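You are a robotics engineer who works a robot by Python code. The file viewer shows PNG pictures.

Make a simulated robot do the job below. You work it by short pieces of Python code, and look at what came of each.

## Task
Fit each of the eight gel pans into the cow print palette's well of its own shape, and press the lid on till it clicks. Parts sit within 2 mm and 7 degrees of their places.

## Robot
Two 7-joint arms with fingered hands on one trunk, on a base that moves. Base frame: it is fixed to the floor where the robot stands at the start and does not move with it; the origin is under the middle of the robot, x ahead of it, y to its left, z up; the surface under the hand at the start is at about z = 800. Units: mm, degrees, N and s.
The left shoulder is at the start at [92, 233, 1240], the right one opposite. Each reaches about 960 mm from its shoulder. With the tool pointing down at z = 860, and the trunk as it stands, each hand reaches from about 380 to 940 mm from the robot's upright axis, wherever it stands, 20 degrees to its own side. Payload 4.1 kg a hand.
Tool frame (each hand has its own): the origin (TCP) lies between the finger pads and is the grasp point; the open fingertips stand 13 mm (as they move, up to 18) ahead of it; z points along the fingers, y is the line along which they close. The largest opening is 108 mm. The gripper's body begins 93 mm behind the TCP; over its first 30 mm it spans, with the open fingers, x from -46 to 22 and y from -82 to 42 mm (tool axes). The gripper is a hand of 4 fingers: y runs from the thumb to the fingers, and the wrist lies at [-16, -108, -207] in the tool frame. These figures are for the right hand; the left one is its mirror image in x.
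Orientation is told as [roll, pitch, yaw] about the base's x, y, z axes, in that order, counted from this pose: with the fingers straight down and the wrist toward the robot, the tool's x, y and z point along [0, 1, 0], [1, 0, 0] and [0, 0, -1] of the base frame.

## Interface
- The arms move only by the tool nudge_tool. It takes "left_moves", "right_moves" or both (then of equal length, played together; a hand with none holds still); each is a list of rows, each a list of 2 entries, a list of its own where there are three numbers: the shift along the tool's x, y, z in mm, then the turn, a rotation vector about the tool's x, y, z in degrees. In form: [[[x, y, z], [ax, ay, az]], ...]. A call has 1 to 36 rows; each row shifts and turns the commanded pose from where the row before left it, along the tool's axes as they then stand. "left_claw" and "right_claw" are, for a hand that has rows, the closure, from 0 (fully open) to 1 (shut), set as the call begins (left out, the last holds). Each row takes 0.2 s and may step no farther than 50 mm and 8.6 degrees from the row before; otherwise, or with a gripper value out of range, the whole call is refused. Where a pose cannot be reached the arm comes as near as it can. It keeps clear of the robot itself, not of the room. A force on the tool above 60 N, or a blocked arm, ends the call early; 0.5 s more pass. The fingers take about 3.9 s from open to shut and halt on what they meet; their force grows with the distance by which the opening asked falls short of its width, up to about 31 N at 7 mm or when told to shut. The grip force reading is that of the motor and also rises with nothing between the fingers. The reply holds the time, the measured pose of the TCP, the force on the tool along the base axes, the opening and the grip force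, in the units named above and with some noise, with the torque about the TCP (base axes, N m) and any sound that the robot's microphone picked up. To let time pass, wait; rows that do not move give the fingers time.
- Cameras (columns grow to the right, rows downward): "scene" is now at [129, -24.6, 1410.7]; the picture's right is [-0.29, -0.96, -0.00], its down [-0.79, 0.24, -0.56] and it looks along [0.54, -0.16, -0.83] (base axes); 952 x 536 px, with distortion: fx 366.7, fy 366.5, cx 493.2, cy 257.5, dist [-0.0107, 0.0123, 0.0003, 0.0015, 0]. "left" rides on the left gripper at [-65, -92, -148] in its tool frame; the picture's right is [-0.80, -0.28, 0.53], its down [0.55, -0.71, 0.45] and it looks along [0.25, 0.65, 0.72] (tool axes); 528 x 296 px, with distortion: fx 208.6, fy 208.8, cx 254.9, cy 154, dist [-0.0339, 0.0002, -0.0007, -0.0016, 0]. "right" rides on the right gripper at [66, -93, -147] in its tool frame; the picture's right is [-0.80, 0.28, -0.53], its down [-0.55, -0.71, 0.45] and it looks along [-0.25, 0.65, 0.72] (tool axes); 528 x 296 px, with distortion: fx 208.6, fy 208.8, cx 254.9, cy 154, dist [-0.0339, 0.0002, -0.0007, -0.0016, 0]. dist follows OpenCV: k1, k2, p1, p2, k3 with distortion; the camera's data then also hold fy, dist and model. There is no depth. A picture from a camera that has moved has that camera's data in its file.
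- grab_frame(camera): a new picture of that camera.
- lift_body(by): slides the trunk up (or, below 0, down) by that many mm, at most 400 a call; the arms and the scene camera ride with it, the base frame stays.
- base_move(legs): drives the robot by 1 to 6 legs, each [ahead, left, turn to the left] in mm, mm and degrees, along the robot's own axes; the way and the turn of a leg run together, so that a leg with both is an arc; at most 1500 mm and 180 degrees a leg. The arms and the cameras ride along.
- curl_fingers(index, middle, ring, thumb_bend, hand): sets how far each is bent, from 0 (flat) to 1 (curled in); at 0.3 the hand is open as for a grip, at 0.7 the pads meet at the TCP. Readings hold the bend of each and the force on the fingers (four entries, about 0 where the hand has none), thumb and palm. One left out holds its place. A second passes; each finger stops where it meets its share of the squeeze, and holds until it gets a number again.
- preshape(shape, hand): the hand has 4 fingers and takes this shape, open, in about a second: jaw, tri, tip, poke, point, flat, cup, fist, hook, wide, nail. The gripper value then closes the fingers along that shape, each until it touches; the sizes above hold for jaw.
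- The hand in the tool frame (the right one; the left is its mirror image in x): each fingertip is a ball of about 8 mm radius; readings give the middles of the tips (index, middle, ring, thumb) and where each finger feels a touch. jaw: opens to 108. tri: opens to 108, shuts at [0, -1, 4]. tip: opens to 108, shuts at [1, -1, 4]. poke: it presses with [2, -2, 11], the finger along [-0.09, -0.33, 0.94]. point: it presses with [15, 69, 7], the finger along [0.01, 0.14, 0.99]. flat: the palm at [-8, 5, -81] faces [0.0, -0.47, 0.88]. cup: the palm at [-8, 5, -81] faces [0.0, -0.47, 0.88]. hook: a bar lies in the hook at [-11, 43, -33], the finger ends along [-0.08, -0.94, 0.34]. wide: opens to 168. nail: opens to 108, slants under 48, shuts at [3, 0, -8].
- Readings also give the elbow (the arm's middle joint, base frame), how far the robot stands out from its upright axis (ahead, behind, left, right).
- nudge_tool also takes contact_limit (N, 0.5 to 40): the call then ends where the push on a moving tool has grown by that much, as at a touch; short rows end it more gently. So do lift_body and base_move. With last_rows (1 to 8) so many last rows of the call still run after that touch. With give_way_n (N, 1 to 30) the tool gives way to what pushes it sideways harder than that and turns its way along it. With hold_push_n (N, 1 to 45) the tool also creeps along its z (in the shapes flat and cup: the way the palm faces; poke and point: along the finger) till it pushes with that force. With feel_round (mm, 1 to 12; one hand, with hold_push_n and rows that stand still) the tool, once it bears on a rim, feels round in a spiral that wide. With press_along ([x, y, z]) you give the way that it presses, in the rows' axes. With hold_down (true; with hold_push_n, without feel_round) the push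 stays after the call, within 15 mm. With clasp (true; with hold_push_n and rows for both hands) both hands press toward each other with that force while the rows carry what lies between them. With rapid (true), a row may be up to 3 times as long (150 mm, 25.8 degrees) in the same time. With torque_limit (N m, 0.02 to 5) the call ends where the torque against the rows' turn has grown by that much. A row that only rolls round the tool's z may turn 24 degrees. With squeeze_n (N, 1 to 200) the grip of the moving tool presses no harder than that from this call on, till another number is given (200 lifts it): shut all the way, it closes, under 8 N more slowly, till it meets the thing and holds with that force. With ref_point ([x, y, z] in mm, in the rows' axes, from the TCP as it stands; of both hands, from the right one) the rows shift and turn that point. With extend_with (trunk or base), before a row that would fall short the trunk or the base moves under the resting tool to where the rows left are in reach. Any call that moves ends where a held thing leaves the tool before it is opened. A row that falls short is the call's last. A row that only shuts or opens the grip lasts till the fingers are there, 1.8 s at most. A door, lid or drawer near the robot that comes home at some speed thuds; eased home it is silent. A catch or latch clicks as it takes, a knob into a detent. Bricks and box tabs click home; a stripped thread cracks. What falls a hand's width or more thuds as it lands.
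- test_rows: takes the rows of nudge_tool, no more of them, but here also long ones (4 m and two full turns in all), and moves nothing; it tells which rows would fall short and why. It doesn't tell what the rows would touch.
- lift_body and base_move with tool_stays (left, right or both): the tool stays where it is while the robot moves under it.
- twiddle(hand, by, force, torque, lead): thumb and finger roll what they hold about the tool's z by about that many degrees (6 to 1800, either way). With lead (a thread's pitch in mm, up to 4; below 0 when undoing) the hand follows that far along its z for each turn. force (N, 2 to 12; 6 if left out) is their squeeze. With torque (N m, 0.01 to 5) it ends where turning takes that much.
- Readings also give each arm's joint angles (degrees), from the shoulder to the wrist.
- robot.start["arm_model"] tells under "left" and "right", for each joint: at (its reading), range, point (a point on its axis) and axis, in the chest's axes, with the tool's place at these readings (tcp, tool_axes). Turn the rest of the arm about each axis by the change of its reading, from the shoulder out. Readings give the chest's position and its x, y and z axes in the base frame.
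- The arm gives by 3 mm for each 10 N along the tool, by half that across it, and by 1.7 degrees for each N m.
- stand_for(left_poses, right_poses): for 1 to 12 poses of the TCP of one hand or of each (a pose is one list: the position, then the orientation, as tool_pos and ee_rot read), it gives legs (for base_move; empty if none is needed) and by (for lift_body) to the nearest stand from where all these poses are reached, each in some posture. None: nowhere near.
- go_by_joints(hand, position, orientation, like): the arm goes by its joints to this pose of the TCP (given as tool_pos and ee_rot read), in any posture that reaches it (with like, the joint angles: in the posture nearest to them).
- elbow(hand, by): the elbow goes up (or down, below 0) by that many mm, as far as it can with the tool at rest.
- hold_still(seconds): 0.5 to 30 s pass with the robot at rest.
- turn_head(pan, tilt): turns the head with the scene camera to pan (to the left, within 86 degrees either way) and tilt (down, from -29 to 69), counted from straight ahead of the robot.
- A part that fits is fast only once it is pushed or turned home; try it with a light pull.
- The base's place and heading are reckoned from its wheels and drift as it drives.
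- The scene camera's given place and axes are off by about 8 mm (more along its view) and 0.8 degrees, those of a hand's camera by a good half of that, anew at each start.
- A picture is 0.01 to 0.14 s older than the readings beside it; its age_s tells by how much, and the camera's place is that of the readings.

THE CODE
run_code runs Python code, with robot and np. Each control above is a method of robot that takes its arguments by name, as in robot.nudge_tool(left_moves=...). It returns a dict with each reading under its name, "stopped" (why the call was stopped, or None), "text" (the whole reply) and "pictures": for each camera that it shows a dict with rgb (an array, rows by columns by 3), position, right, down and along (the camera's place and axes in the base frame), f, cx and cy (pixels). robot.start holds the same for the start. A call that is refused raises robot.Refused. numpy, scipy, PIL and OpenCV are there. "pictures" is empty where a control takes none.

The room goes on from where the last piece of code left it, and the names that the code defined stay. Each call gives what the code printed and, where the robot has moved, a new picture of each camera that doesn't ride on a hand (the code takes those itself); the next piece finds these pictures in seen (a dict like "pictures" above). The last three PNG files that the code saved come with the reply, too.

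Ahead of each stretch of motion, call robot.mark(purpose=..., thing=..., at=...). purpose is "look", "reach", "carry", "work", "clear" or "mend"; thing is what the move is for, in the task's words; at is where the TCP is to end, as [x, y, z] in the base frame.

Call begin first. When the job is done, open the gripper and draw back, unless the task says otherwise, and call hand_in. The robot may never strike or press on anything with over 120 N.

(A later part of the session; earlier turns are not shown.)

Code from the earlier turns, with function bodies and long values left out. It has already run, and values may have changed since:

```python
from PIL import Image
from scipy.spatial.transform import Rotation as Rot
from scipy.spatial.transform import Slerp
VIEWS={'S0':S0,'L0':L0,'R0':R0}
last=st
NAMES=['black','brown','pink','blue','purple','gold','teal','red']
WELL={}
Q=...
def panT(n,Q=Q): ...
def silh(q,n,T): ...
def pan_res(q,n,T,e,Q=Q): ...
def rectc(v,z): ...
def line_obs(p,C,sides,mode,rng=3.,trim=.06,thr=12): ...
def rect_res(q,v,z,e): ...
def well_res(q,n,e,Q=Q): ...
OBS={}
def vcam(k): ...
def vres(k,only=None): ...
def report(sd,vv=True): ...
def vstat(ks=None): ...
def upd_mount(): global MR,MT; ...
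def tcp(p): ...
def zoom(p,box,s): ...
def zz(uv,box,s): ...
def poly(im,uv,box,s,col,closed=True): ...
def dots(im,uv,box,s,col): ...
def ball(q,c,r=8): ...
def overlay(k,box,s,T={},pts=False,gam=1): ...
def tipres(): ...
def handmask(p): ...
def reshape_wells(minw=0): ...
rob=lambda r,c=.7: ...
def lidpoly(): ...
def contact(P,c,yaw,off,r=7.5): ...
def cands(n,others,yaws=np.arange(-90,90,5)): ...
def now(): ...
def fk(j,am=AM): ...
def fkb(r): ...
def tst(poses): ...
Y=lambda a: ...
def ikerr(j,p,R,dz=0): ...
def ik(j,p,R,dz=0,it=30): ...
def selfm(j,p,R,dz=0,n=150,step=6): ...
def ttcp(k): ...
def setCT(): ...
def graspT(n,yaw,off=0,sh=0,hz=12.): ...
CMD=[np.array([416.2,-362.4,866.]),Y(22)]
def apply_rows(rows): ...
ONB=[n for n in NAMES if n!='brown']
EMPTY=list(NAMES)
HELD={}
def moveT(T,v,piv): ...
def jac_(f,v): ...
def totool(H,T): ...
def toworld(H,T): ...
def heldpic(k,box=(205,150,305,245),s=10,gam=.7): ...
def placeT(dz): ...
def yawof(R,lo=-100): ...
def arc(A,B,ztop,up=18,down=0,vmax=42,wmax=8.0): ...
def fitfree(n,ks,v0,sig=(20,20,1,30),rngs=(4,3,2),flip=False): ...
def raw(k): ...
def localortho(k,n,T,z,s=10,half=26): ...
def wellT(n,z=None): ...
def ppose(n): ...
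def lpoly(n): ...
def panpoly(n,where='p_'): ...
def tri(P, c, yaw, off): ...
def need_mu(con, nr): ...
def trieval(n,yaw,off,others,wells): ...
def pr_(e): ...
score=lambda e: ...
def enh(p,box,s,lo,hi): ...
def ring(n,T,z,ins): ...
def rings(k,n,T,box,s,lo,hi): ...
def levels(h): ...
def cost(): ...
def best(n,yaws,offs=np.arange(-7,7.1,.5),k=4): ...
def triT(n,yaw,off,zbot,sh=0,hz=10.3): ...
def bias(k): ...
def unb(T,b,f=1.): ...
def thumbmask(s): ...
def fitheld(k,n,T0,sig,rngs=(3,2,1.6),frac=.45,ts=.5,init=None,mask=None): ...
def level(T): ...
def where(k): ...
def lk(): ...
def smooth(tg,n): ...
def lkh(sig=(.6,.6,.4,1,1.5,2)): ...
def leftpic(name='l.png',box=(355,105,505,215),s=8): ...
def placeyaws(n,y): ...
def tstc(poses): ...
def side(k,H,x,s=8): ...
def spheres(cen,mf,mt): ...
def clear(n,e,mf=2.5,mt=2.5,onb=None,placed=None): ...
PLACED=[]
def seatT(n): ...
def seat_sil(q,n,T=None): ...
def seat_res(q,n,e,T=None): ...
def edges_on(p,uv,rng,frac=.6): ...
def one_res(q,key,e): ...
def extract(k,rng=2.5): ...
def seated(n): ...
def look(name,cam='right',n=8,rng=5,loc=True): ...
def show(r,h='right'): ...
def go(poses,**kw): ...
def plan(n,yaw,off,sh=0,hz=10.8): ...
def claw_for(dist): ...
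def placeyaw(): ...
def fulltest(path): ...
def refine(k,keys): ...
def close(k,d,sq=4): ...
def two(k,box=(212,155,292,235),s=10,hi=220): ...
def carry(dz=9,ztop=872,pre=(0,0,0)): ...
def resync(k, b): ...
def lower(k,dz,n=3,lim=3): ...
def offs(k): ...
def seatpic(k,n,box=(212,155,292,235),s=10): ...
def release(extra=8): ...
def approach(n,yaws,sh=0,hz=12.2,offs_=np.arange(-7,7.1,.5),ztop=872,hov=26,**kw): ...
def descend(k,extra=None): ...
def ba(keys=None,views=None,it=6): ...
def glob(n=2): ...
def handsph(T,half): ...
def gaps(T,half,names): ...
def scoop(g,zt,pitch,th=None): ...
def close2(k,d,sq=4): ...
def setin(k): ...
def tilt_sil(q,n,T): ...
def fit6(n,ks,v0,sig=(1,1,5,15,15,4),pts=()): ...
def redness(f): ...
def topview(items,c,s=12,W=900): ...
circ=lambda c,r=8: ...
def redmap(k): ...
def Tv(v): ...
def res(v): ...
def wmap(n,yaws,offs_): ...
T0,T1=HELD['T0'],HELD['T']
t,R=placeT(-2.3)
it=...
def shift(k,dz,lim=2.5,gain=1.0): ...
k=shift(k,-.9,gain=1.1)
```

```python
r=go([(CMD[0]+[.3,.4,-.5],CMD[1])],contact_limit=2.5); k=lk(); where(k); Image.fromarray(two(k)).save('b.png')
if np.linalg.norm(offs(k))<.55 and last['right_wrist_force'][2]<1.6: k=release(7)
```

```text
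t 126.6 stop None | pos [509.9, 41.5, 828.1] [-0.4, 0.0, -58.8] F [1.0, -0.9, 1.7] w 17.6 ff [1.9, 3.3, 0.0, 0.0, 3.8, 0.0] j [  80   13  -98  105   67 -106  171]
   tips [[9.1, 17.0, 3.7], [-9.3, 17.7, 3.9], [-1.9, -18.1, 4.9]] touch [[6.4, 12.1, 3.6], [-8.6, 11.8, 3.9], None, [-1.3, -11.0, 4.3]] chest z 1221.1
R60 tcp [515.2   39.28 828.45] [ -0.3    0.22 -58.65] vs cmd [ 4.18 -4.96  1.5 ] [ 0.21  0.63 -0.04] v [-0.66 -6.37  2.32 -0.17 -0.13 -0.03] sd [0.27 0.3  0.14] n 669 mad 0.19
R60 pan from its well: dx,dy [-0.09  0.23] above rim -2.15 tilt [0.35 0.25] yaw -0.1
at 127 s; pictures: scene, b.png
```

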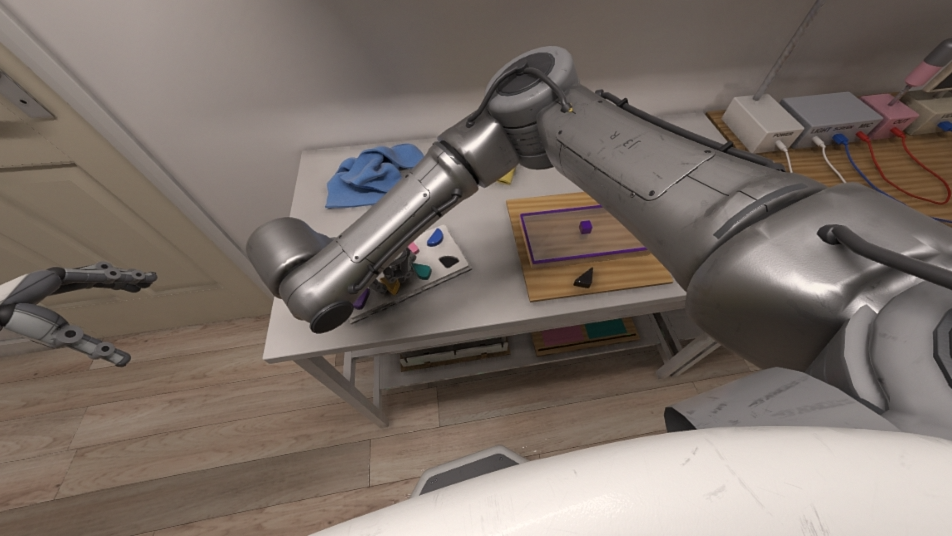

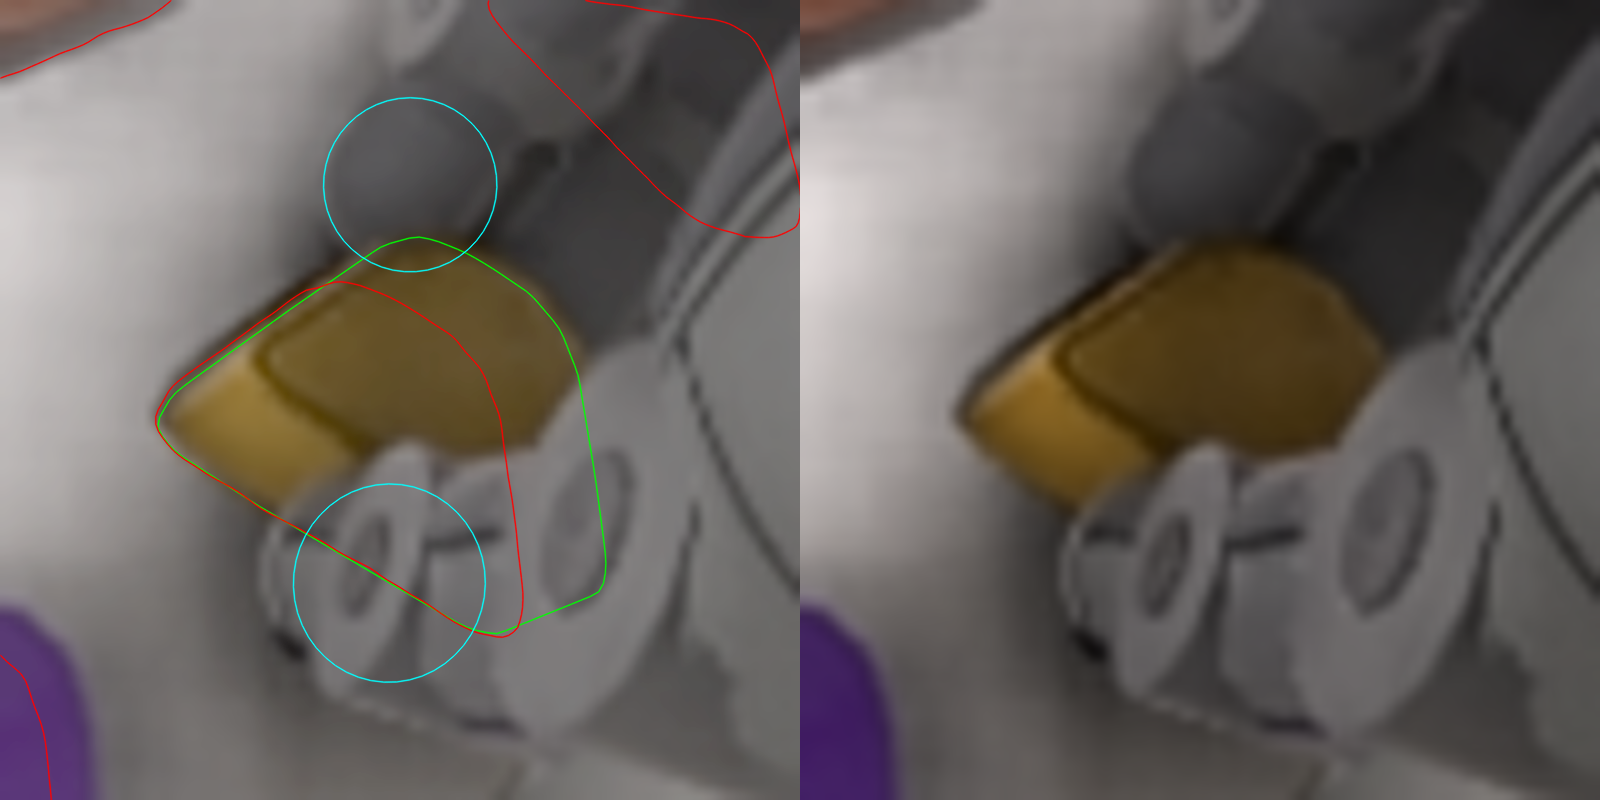

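```python
k=release(7)
```

```text
t 128.0 stop None | pos [510.2, 41.4, 827.6] [-0.4, 0.0, -58.8] F [0.34, -0.36, 0.7] w 24.9 ff [0.1, 0.1, 0.1, 0.1, 0.1, 0.0] j [  80   13  -98  105   67 -106  171]
   tips [[9.7, 19.8, 4.8], [-10.0, 20.8, 5.0], [-0.8, -21.8, 2.9]] touch None chest z 1221.1
R61 tcp [514.75  39.68 827.73] [ -0.31   0.28 -58.68] vs cmd [ 3.73 -4.56  0.78] [ 0.2   0.68 -0.06] v [-0.86 -6.54  2.74 -0.05 -0.12 -0.1 ] sd [0.27 0.29 0.15] n 664 mad 0.18
at 128 s; pictures: scene, a.png, l.png
```

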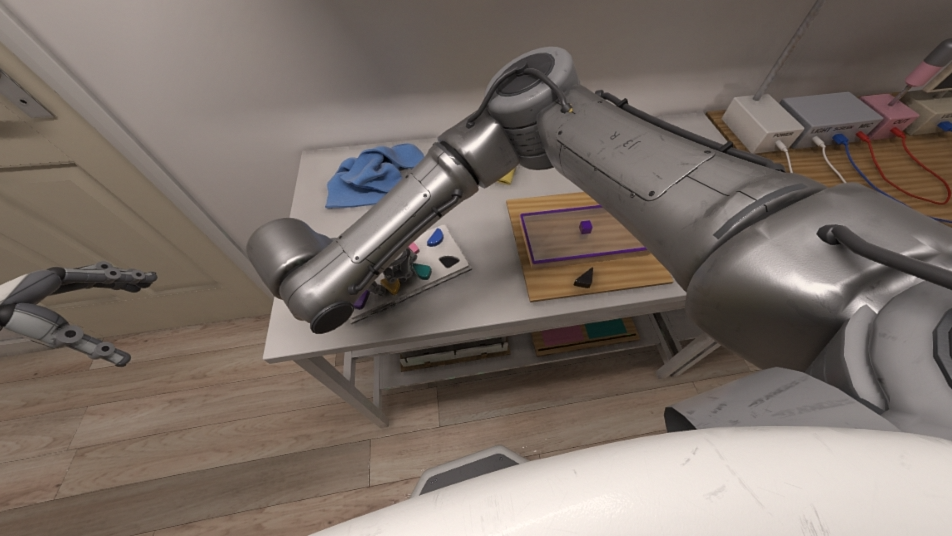

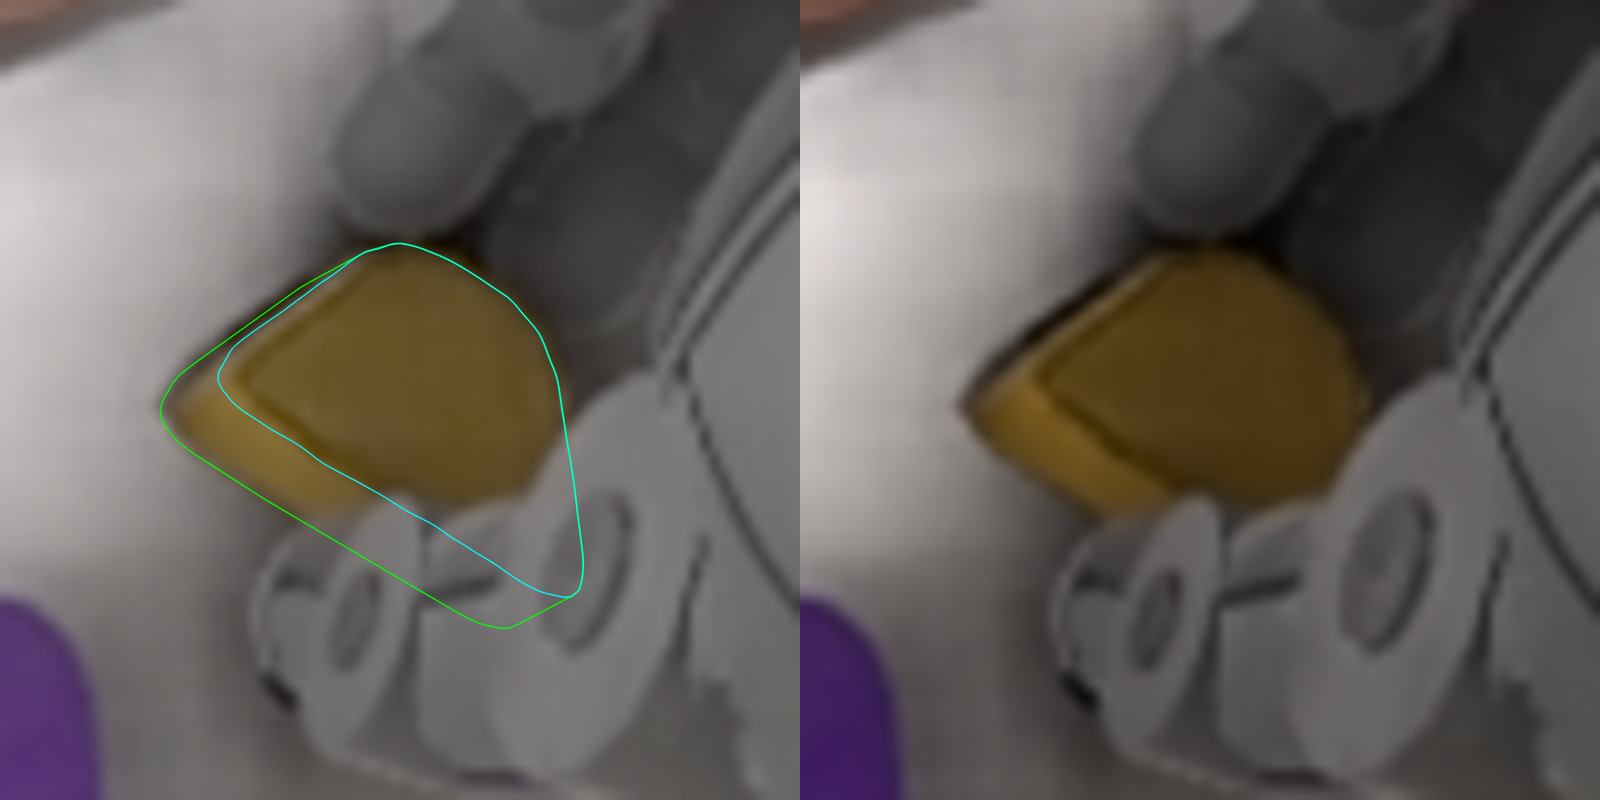

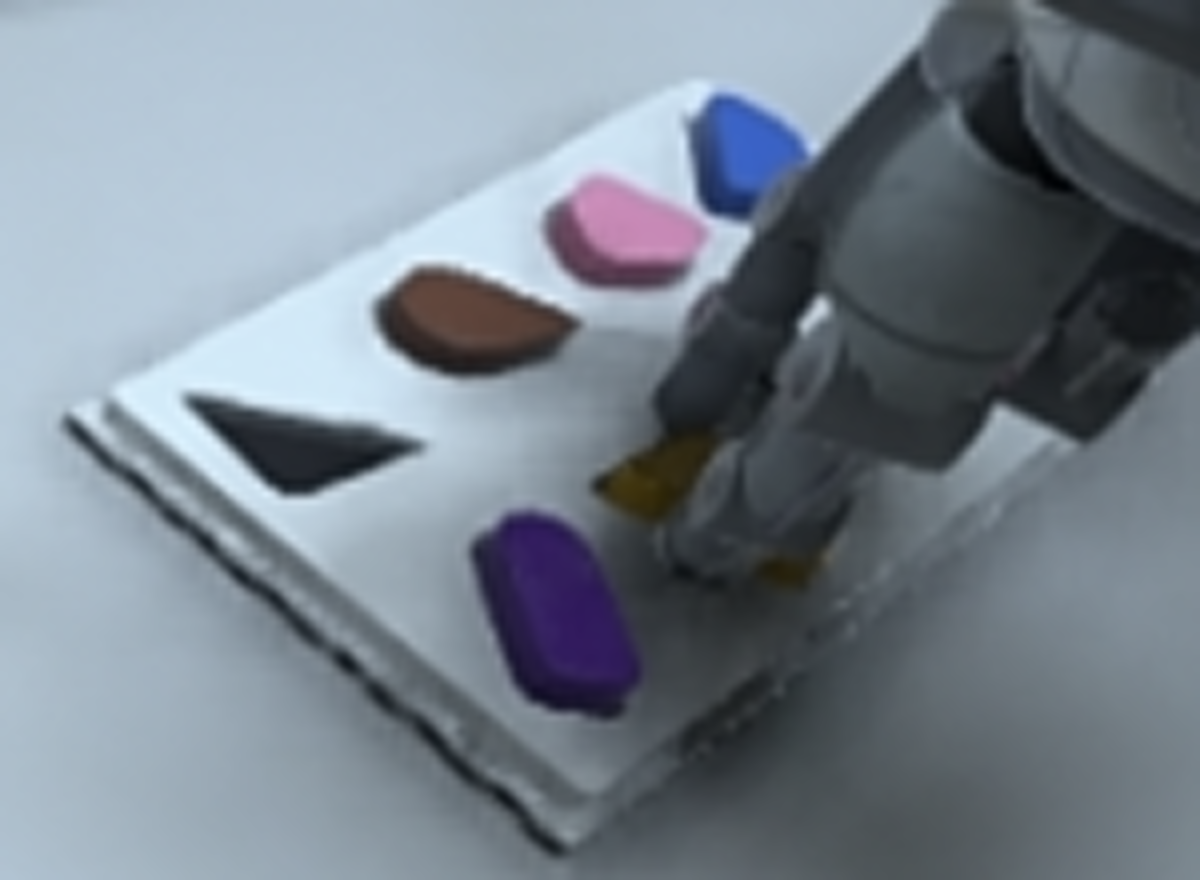

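```python
print(PLACED,EMPTY,ONB,Q['w_red'],Q['w_black'])
es=best('red',np.arange(-10,12,1.),np.arange(-3,3.1,.5),k=4)
e=es[0]; T=plan('red',e['yaw'],e['off'],0,11.8); print(gaps(T,23,[]))
k=approach('red',[e['yaw']],0,11.8,[e['off']],ztop=874)
if k: Image.fromarray(overlay(k,(0,0,528,296),3,T={'red':panT('red')},gam=.8)).save('r.png')
leftpic()
```

```text
['brown', 'pink', 'purple', 'blue', 'teal', 'gold'] ['black', 'red'] ['black'] [535.21 -72.67  -0.52] [557.59 110.06  -0.77]
  yaw    1 off  0.0 mu  1.6 worst  7.0 ang [-44.  44.   2.] dy -0.2 w 23.9 lid 27.4 pan 99.0  well 13.1 teal
  yaw    0 off  0.0 mu  0.9 worst  7.6 ang [-45.  44.   0.] dy  0.1 w 23.8 lid 27.3 pan 99.0  well 12.9 teal
  yaw   -2 off  0.5 mu  2.5 worst  6.7 ang [-45.  43.   3.] dy -0.3 w 23.9 lid 27.2 pan 99.0  well 12.4 teal
  yaw    0 off  0.5 mu  2.7 worst  6.6 ang [-47.  41.  -0.] dy -0.9 w 24.2 lid 27.3 pan 99.0  well 12.8 teal
red grasp [ 613.11 -455.77  823.04] mu 2 7 [-44.  44.   2.] dy -0.2 centres apart 36.9
{'lid': (67.3, 70.6, 12.0)}
  yaw    1 off  0.0 mu  1.6 worst  7.0 ang [-44.  44.   2.] dy -0.2 w 23.9 lid 27.4 pan 99.0  well 13.1 teal
red grasp [ 613.11 -455.77  823.04] mu 2 7 [-44.  44.   2.] dy -0.2 centres apart 36.9
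{}
17 None
t 131.8 stop None | pos [612.6, -456.9, 848.2] [0.4, 0.0, 1.1] F [0.8, -0.5, 0.2] w 24.9 ff [0.1, 0.0, 0.0, 0.1, 0.0, 0.1] j [  76   83 -121  104   14  -19  100]
   tips [[9.7, 19.8, 4.8], [-9.4, 20.2, 4.9], [-0.8, -21.8, 2.9]] touch None chest z 1220.0
R62 tcp [ 613.04 -458.5   848.05] [0.3  0.16 1.14] vs cmd [-0.07 -2.74 -0.99] [0.3  0.16 0.14] v [ 0.6  -0.78  0.22  0.06 -0.12 -0.15] sd [0.42 0.56 0.31] n 172 mad 0.05
to go [  0.07   2.74 -25.01]
at 132 s; pictures: scene, r.png, l.png
```

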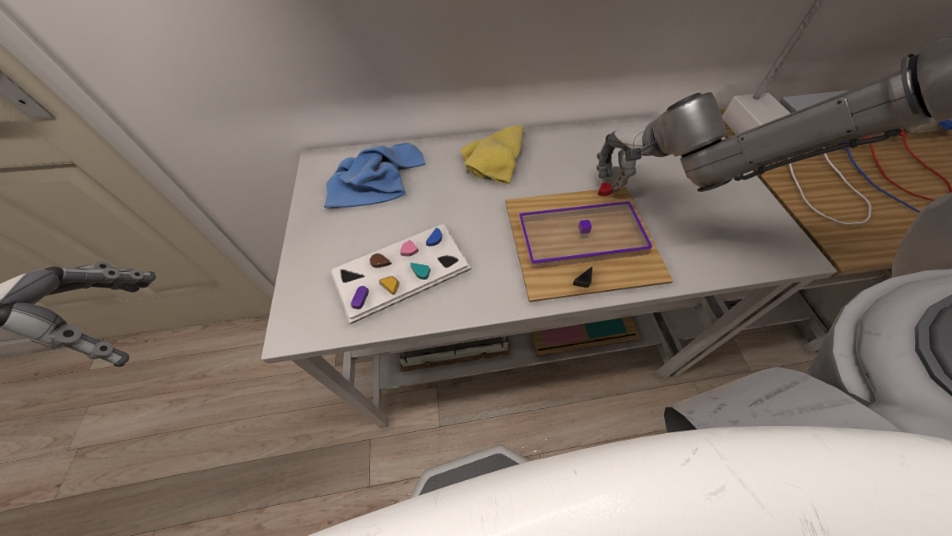

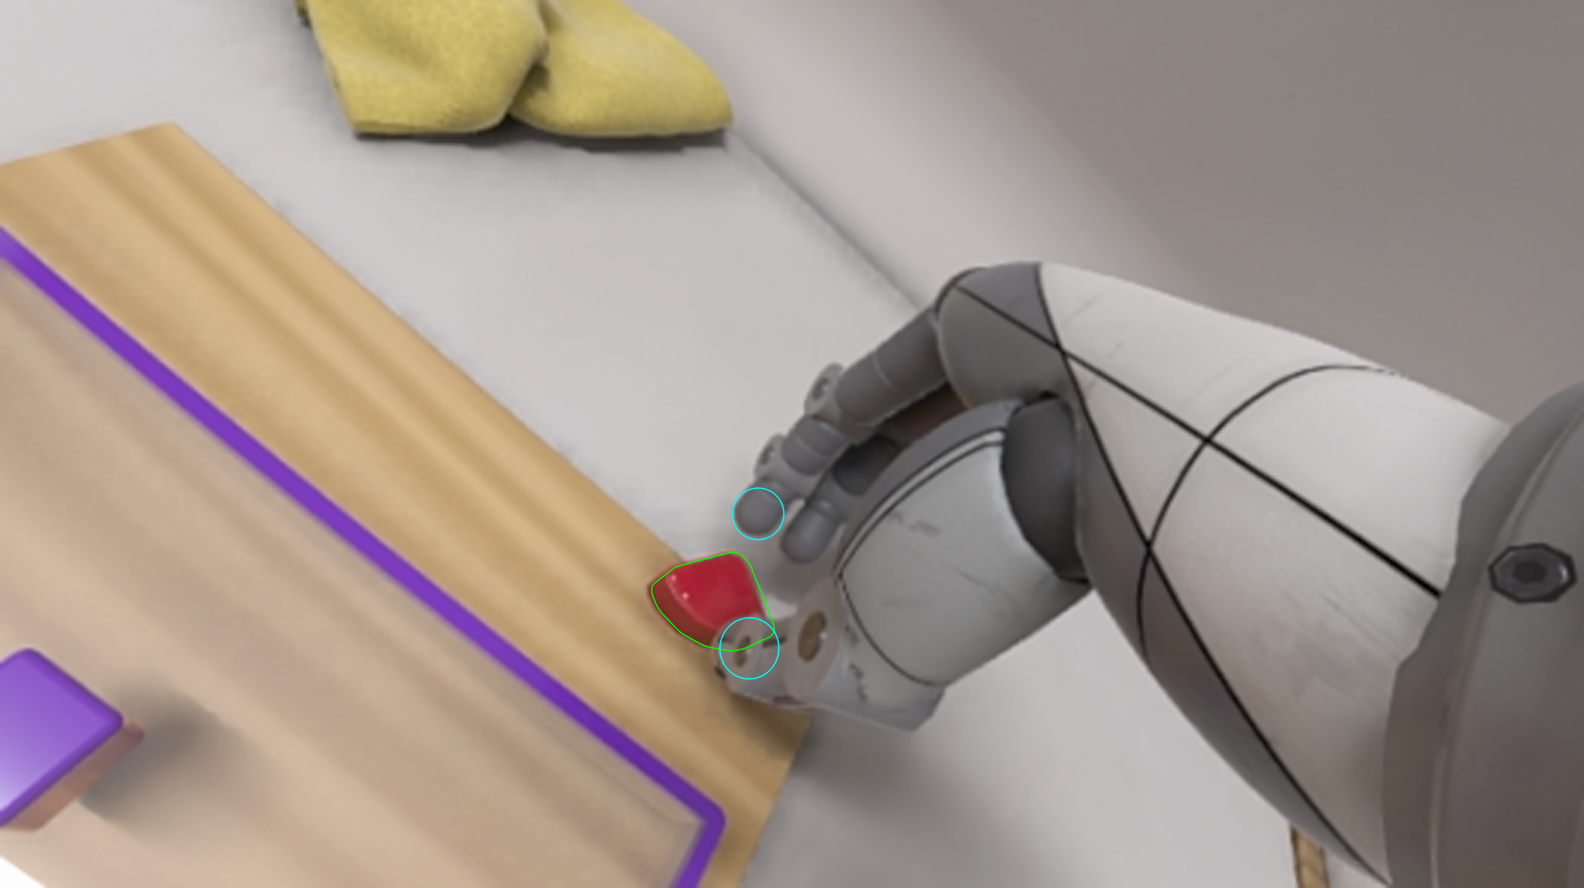

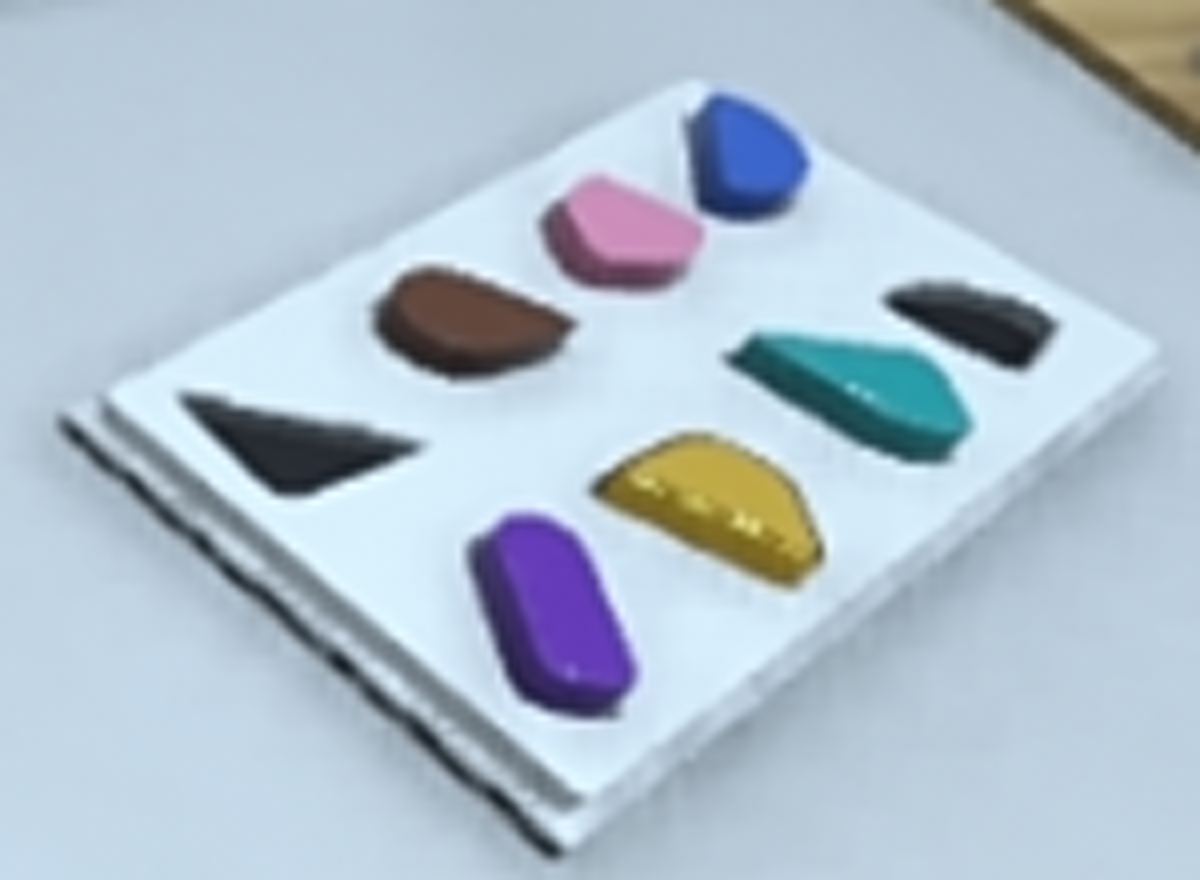

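```python
ONB.append('red')
for kk in('S54',k):
    VIEWS[kk]['pans']=list(VIEWS[kk]['pans'])+['red']
for g in(3,2):
    extract('S54',2); extract(k,g); sd=ba(['p_red','v_'+k],['S54',k],6)
print(Q['p_red'],ttcp(k)[0],sd, list(OBS[k]))
r,k,d=descend(k,8.5)
Image.fromarray(overlay(k,(200,130,330,240),7,gam=.7)).save('b.png')
```

```text
[ 612.89 -454.71  204.15] [ 613.03 -458.6   848.04] {'p_red': array([0.18, 0.21, 0.92]), 'v_R62': array([0.39, 0.52, 0.29, 0.11, 0.1 , 0.06])} ['p_red', 'lid', 'board']
red grasp [ 612.32 -454.63  823.04] mu 2 7 [-46.  46.  -0.] dy -0.4 centres apart 37.0
t 133.2 stop None | pos [613.5, -455.9, 823.7] [0.2, 0.1, 0.9] F [-0.6, 0.5, -0.6] w 26.8 ff [0.0, 0.0, 0.0, 0.0, 0.1, 0.0] j [  70   81 -117  101   11  -20  103]
   tips [[8.7, 22.6, 4.6], [-8.9, 22.4, 5.4], [-1.2, -23.0, 3.0]] touch None chest z 1220.0
R63 tcp [ 613.45 -455.35  823.69] [0.37 0.04 1.05] vs cmd [ 1.05 -3.54 -0.35] [0.69 0.18 0.19] v [ 0.84  0.7  -0.29  0.05 -0.12 -0.09] sd [0.31 0.39 0.24] n 212 mad 0.05
left to go (tool axes) [ 0.74 -1.12  0.65]
at 133 s; pictures: scene, b.png
```

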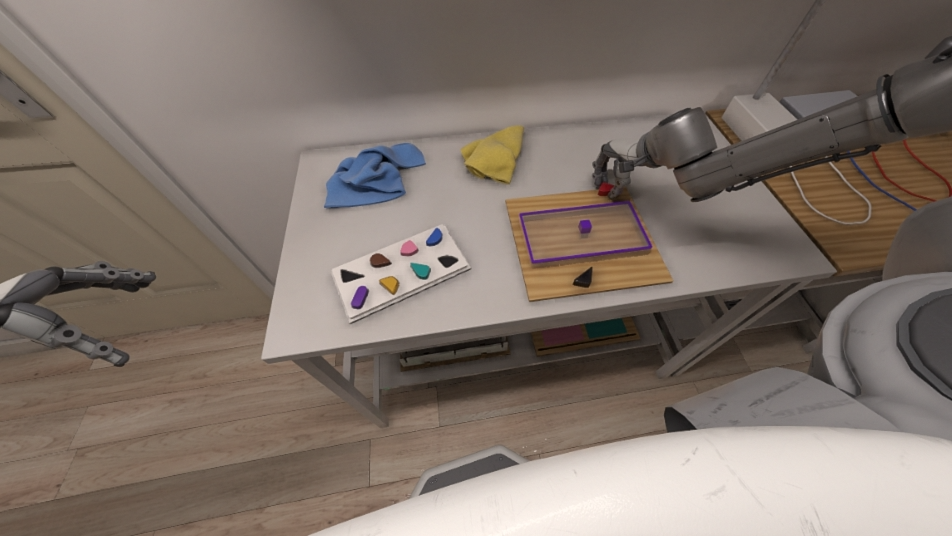

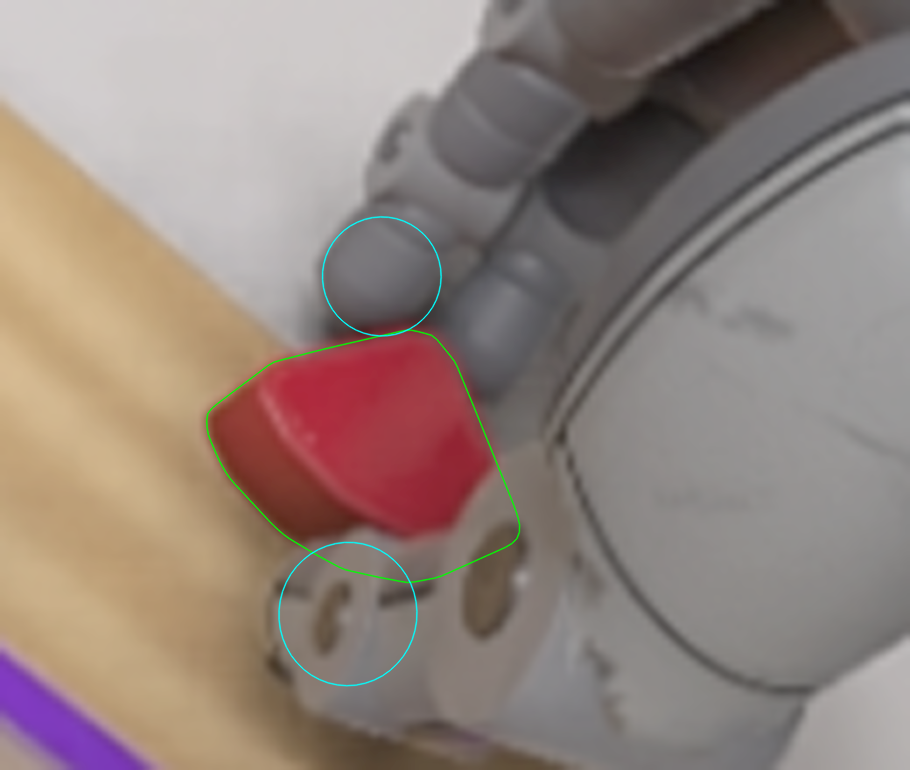

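```python
k=close(k,np.array([0,-1.,0.]))
Image.fromarray(two(k)).save('b.png')
```

```text
t 134.9 stop None | pos [612.4, -456.7, 823.2] [0.3, 0.0, 1.0] F [-0.17, -0.18, -0.26] w 19.7 ff [1.9, 1.4, 0.0, 0.0, 3.8, 0.0] j [  70   81 -117  102   11  -20  103]
   tips [[10.3, 17.2, 4.6], [-10.1, 17.9, 4.2], [-1.0, -19.2, 2.7]] touch [[6.1, 12.9, 4.0], [-4.7, 13.0, 3.9], None, [-1.3, -11.6, 2.6]] chest z 1220.0
R64 tcp [ 612.04 -455.21  824.11] [0.32 0.04 1.05] vs cmd [ 0.45 -3.4   0.08] [0.64 0.18 0.19] v [ 1.3  -0.57  0.89  0.01 -0.1  -0.08] sd [0.41 0.52 0.3 ] n 166 mad 0.05
R64 red in hand: change [ 0.36 -0.93 -0.04  0.09 -0.25 -2.01] sd [0.13 0.21 0.23 0.48 0.48 0.76] pts 70 mad 0.16 touch [-0.41  0.29 -0.35]
pan in hand [ 0.72 -0.09 16.64]
at 135 s; pictures: scene, b.png
```

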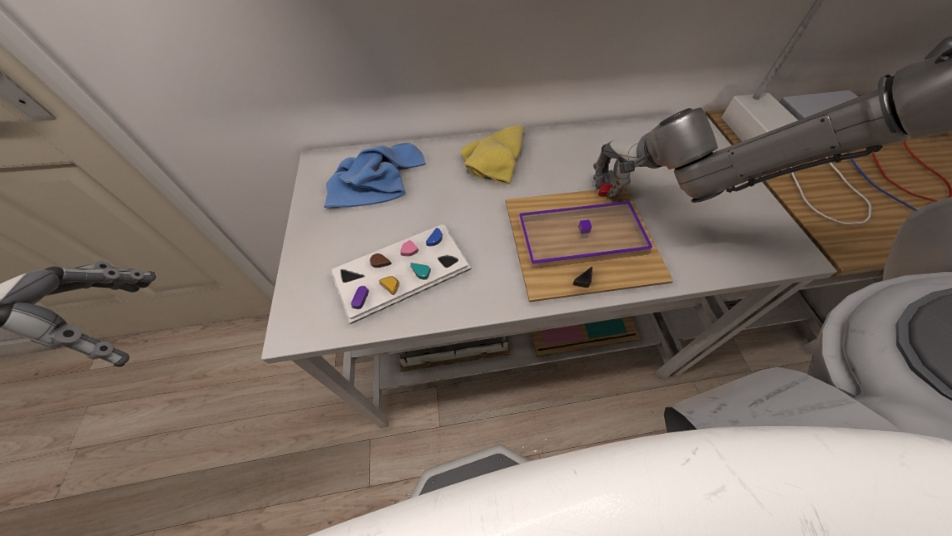

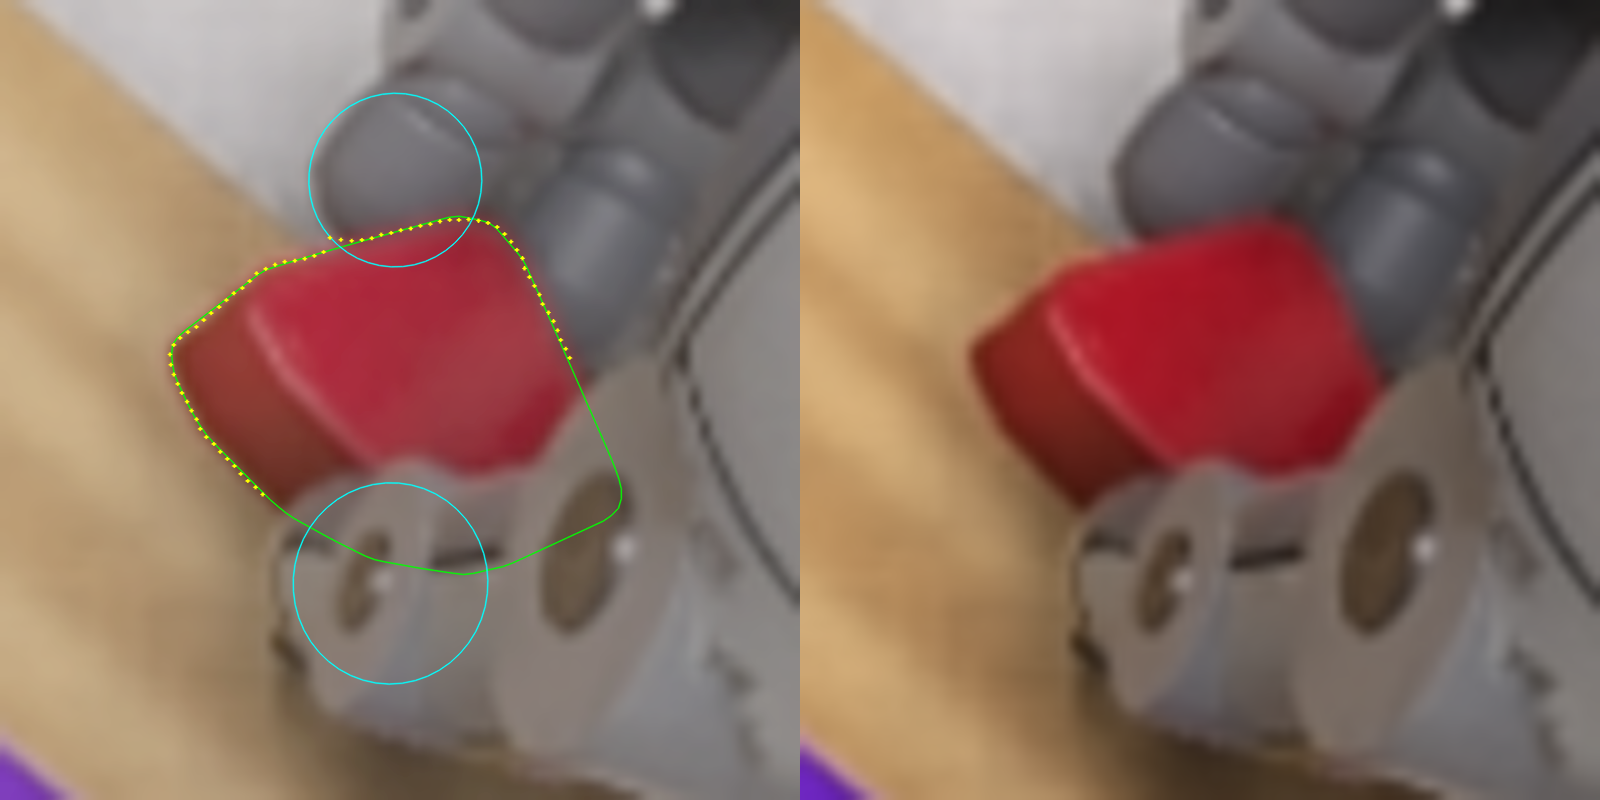

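```python
k=carry(dz=8,ztop=874,pre=(-4.5,0.5,.6))
if k: print(offs(k))
```

```text
to [531.02 -71.34 839.03] [  0.57  -0.04 154.37]
24
None
t 140.2 stop None | pos [529.8, -76.0, 840.4] [0.4, 0.1, 154.7] F [0.3, -1.0, -0.1] w 19.2 ff [2.7, 2.0, 0.0, 0.0, 3.7, 0.0] j [  91   34 -125   76  -25   62   47]
   tips [[10.3, 17.2, 4.6], [-9.5, 18.2, 5.0], [-1.0, -19.2, 2.7]] touch [[6.1, 13.6, 4.1], [-4.7, 13.2, 4.6], None, [-0.4, -12.1, 2.4]] chest z 1220.7
R65 tcp [533.75 -72.34 840.6 ] [  0.76   0.17 154.9 ] vs cmd [ 2.74 -1.01  1.57] [0.19 0.21 0.53] v [ 2.51  3.38  0.26  0.09 -0.27  0.03] sd [0.18 0.35 0.12] n 403 mad 0.2
R65 red in hand: change [ 0.33 -0.52  0.03  0.11 -1.26 -0.41] sd [0.15 0.25 0.33 0.89 1.1  0.79] pts 69 mad 0.24 touch [ 0.17  1.06 -0.41]
R65 pan from its well: dx,dy [-1.24 -0.85] above rim 10.13 tilt [ 0.83 -0.74] yaw 0.94
[-1.24 -0.85]
at 140 s; pictures: scene, b.png, r.png
```

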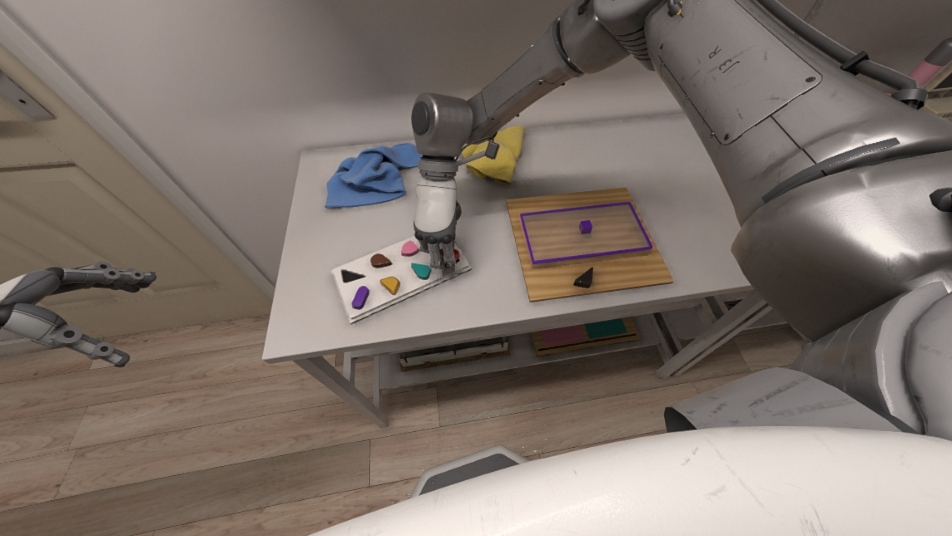

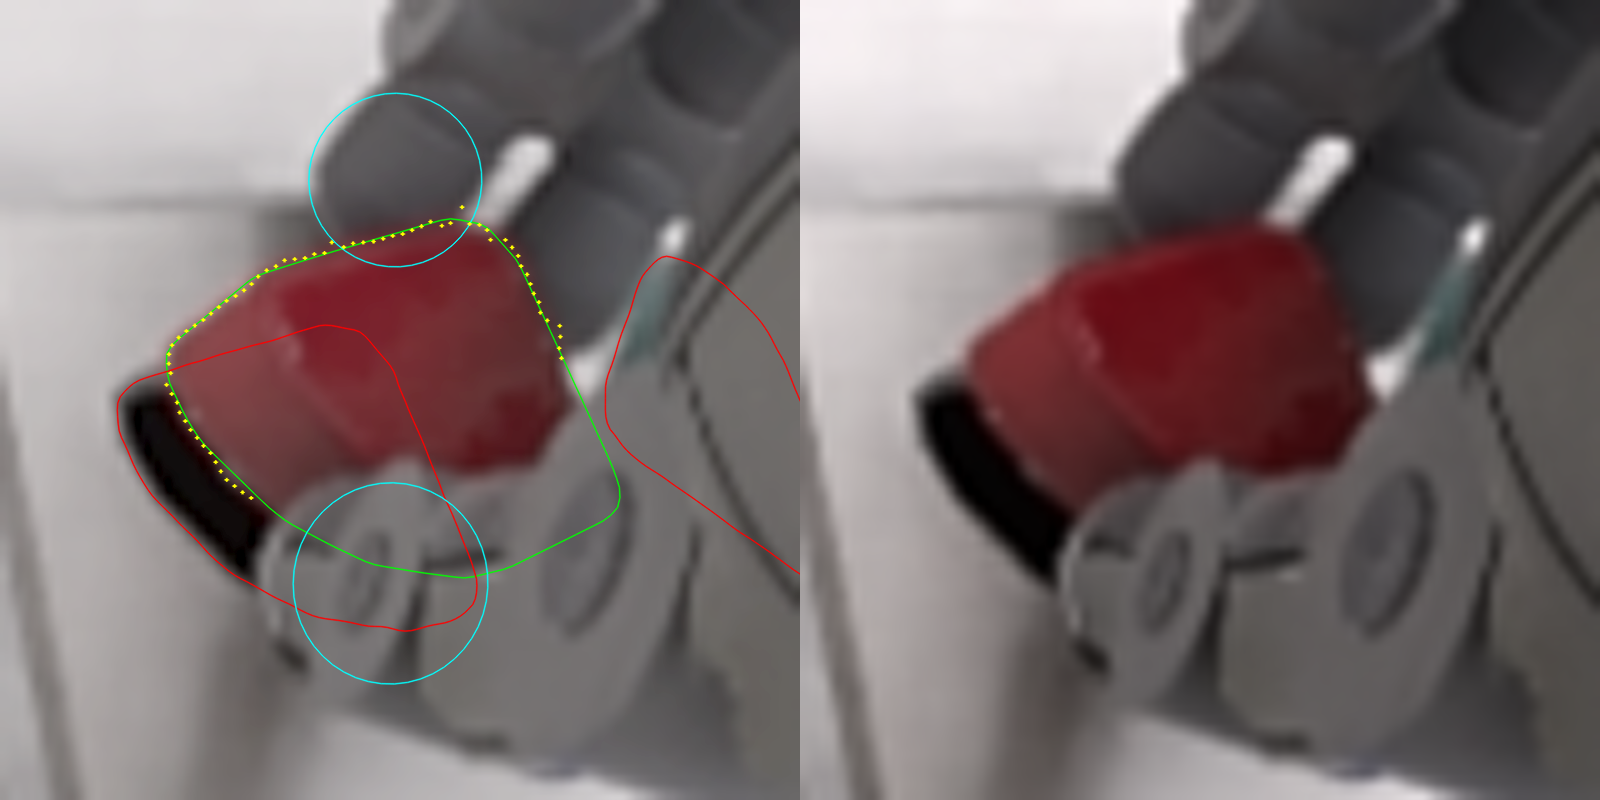

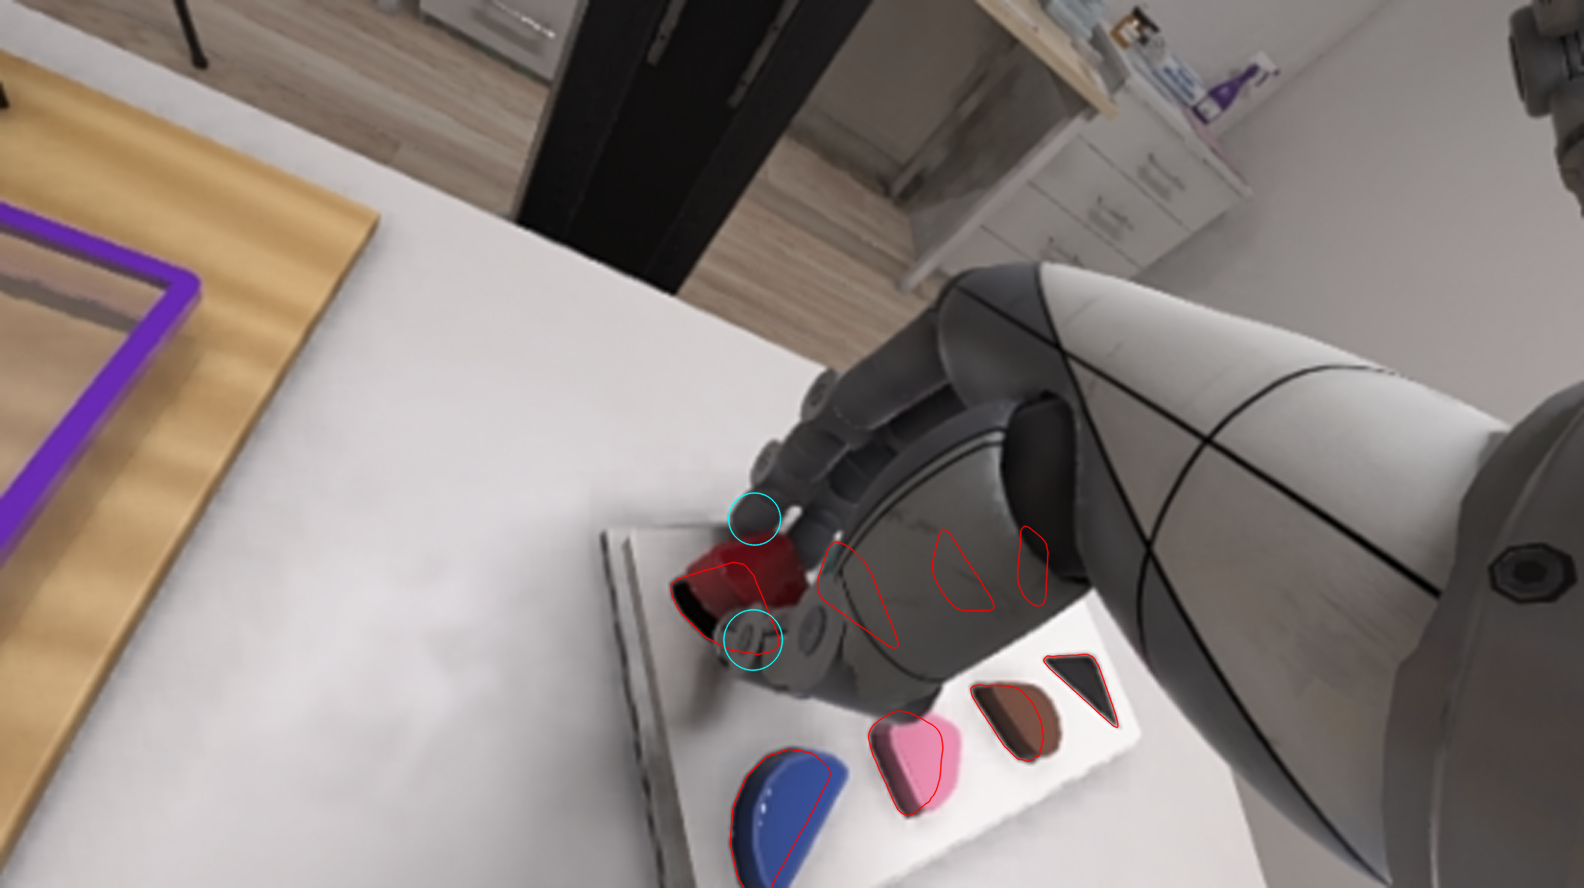

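```python
def avgheld():
    T0,T1=HELD['T0'],HELD['T']; HELD['T']=((T0[0]+T1[0])/2,Slerp([0,1],Rot.from_matrix([T0[1],T1[1]]))(.5).as_matrix())
avgheld(); k=lower(k,.3,4); print(offs(k)); leftpic()
```

```text
t 141.5 stop None | pos [532.4, -75.1, 830.7] [0.6, -0.6, 153.6] F [0.0, -1.1, 0.3] w 19.0 ff [2.8, 2.3, 0.0, 0.1, 3.7, 0.0] j [  90   33 -125   74  -25   63   47]
   tips [[10.3, 17.2, 4.6], [-9.5, 18.2, 5.0], [-1.0, -19.2, 2.7]] touch [[6.0, 13.6, 4.8], [-5.0, 12.8, 4.4], None, [0.1, -11.9, 2.8]] chest z 1220.7
R66 tcp [535.98 -71.03 830.17] [  0.92  -0.35 153.76] vs cmd [ 3.35 -0.49  1.  ] [-0.09 -0.05  0.14] v [ 3.13  3.99 -1.68  0.04 -0.33 -0.01] sd [0.17 0.38 0.12] n 351 mad 0.2
R66 pan from its well: dx,dy [0.57 0.62] above rim -0.28 tilt [0.37 0.12] yaw -0.4
[0.57 0.62]
at 142 s; pictures: scene, b.png, l.png
```

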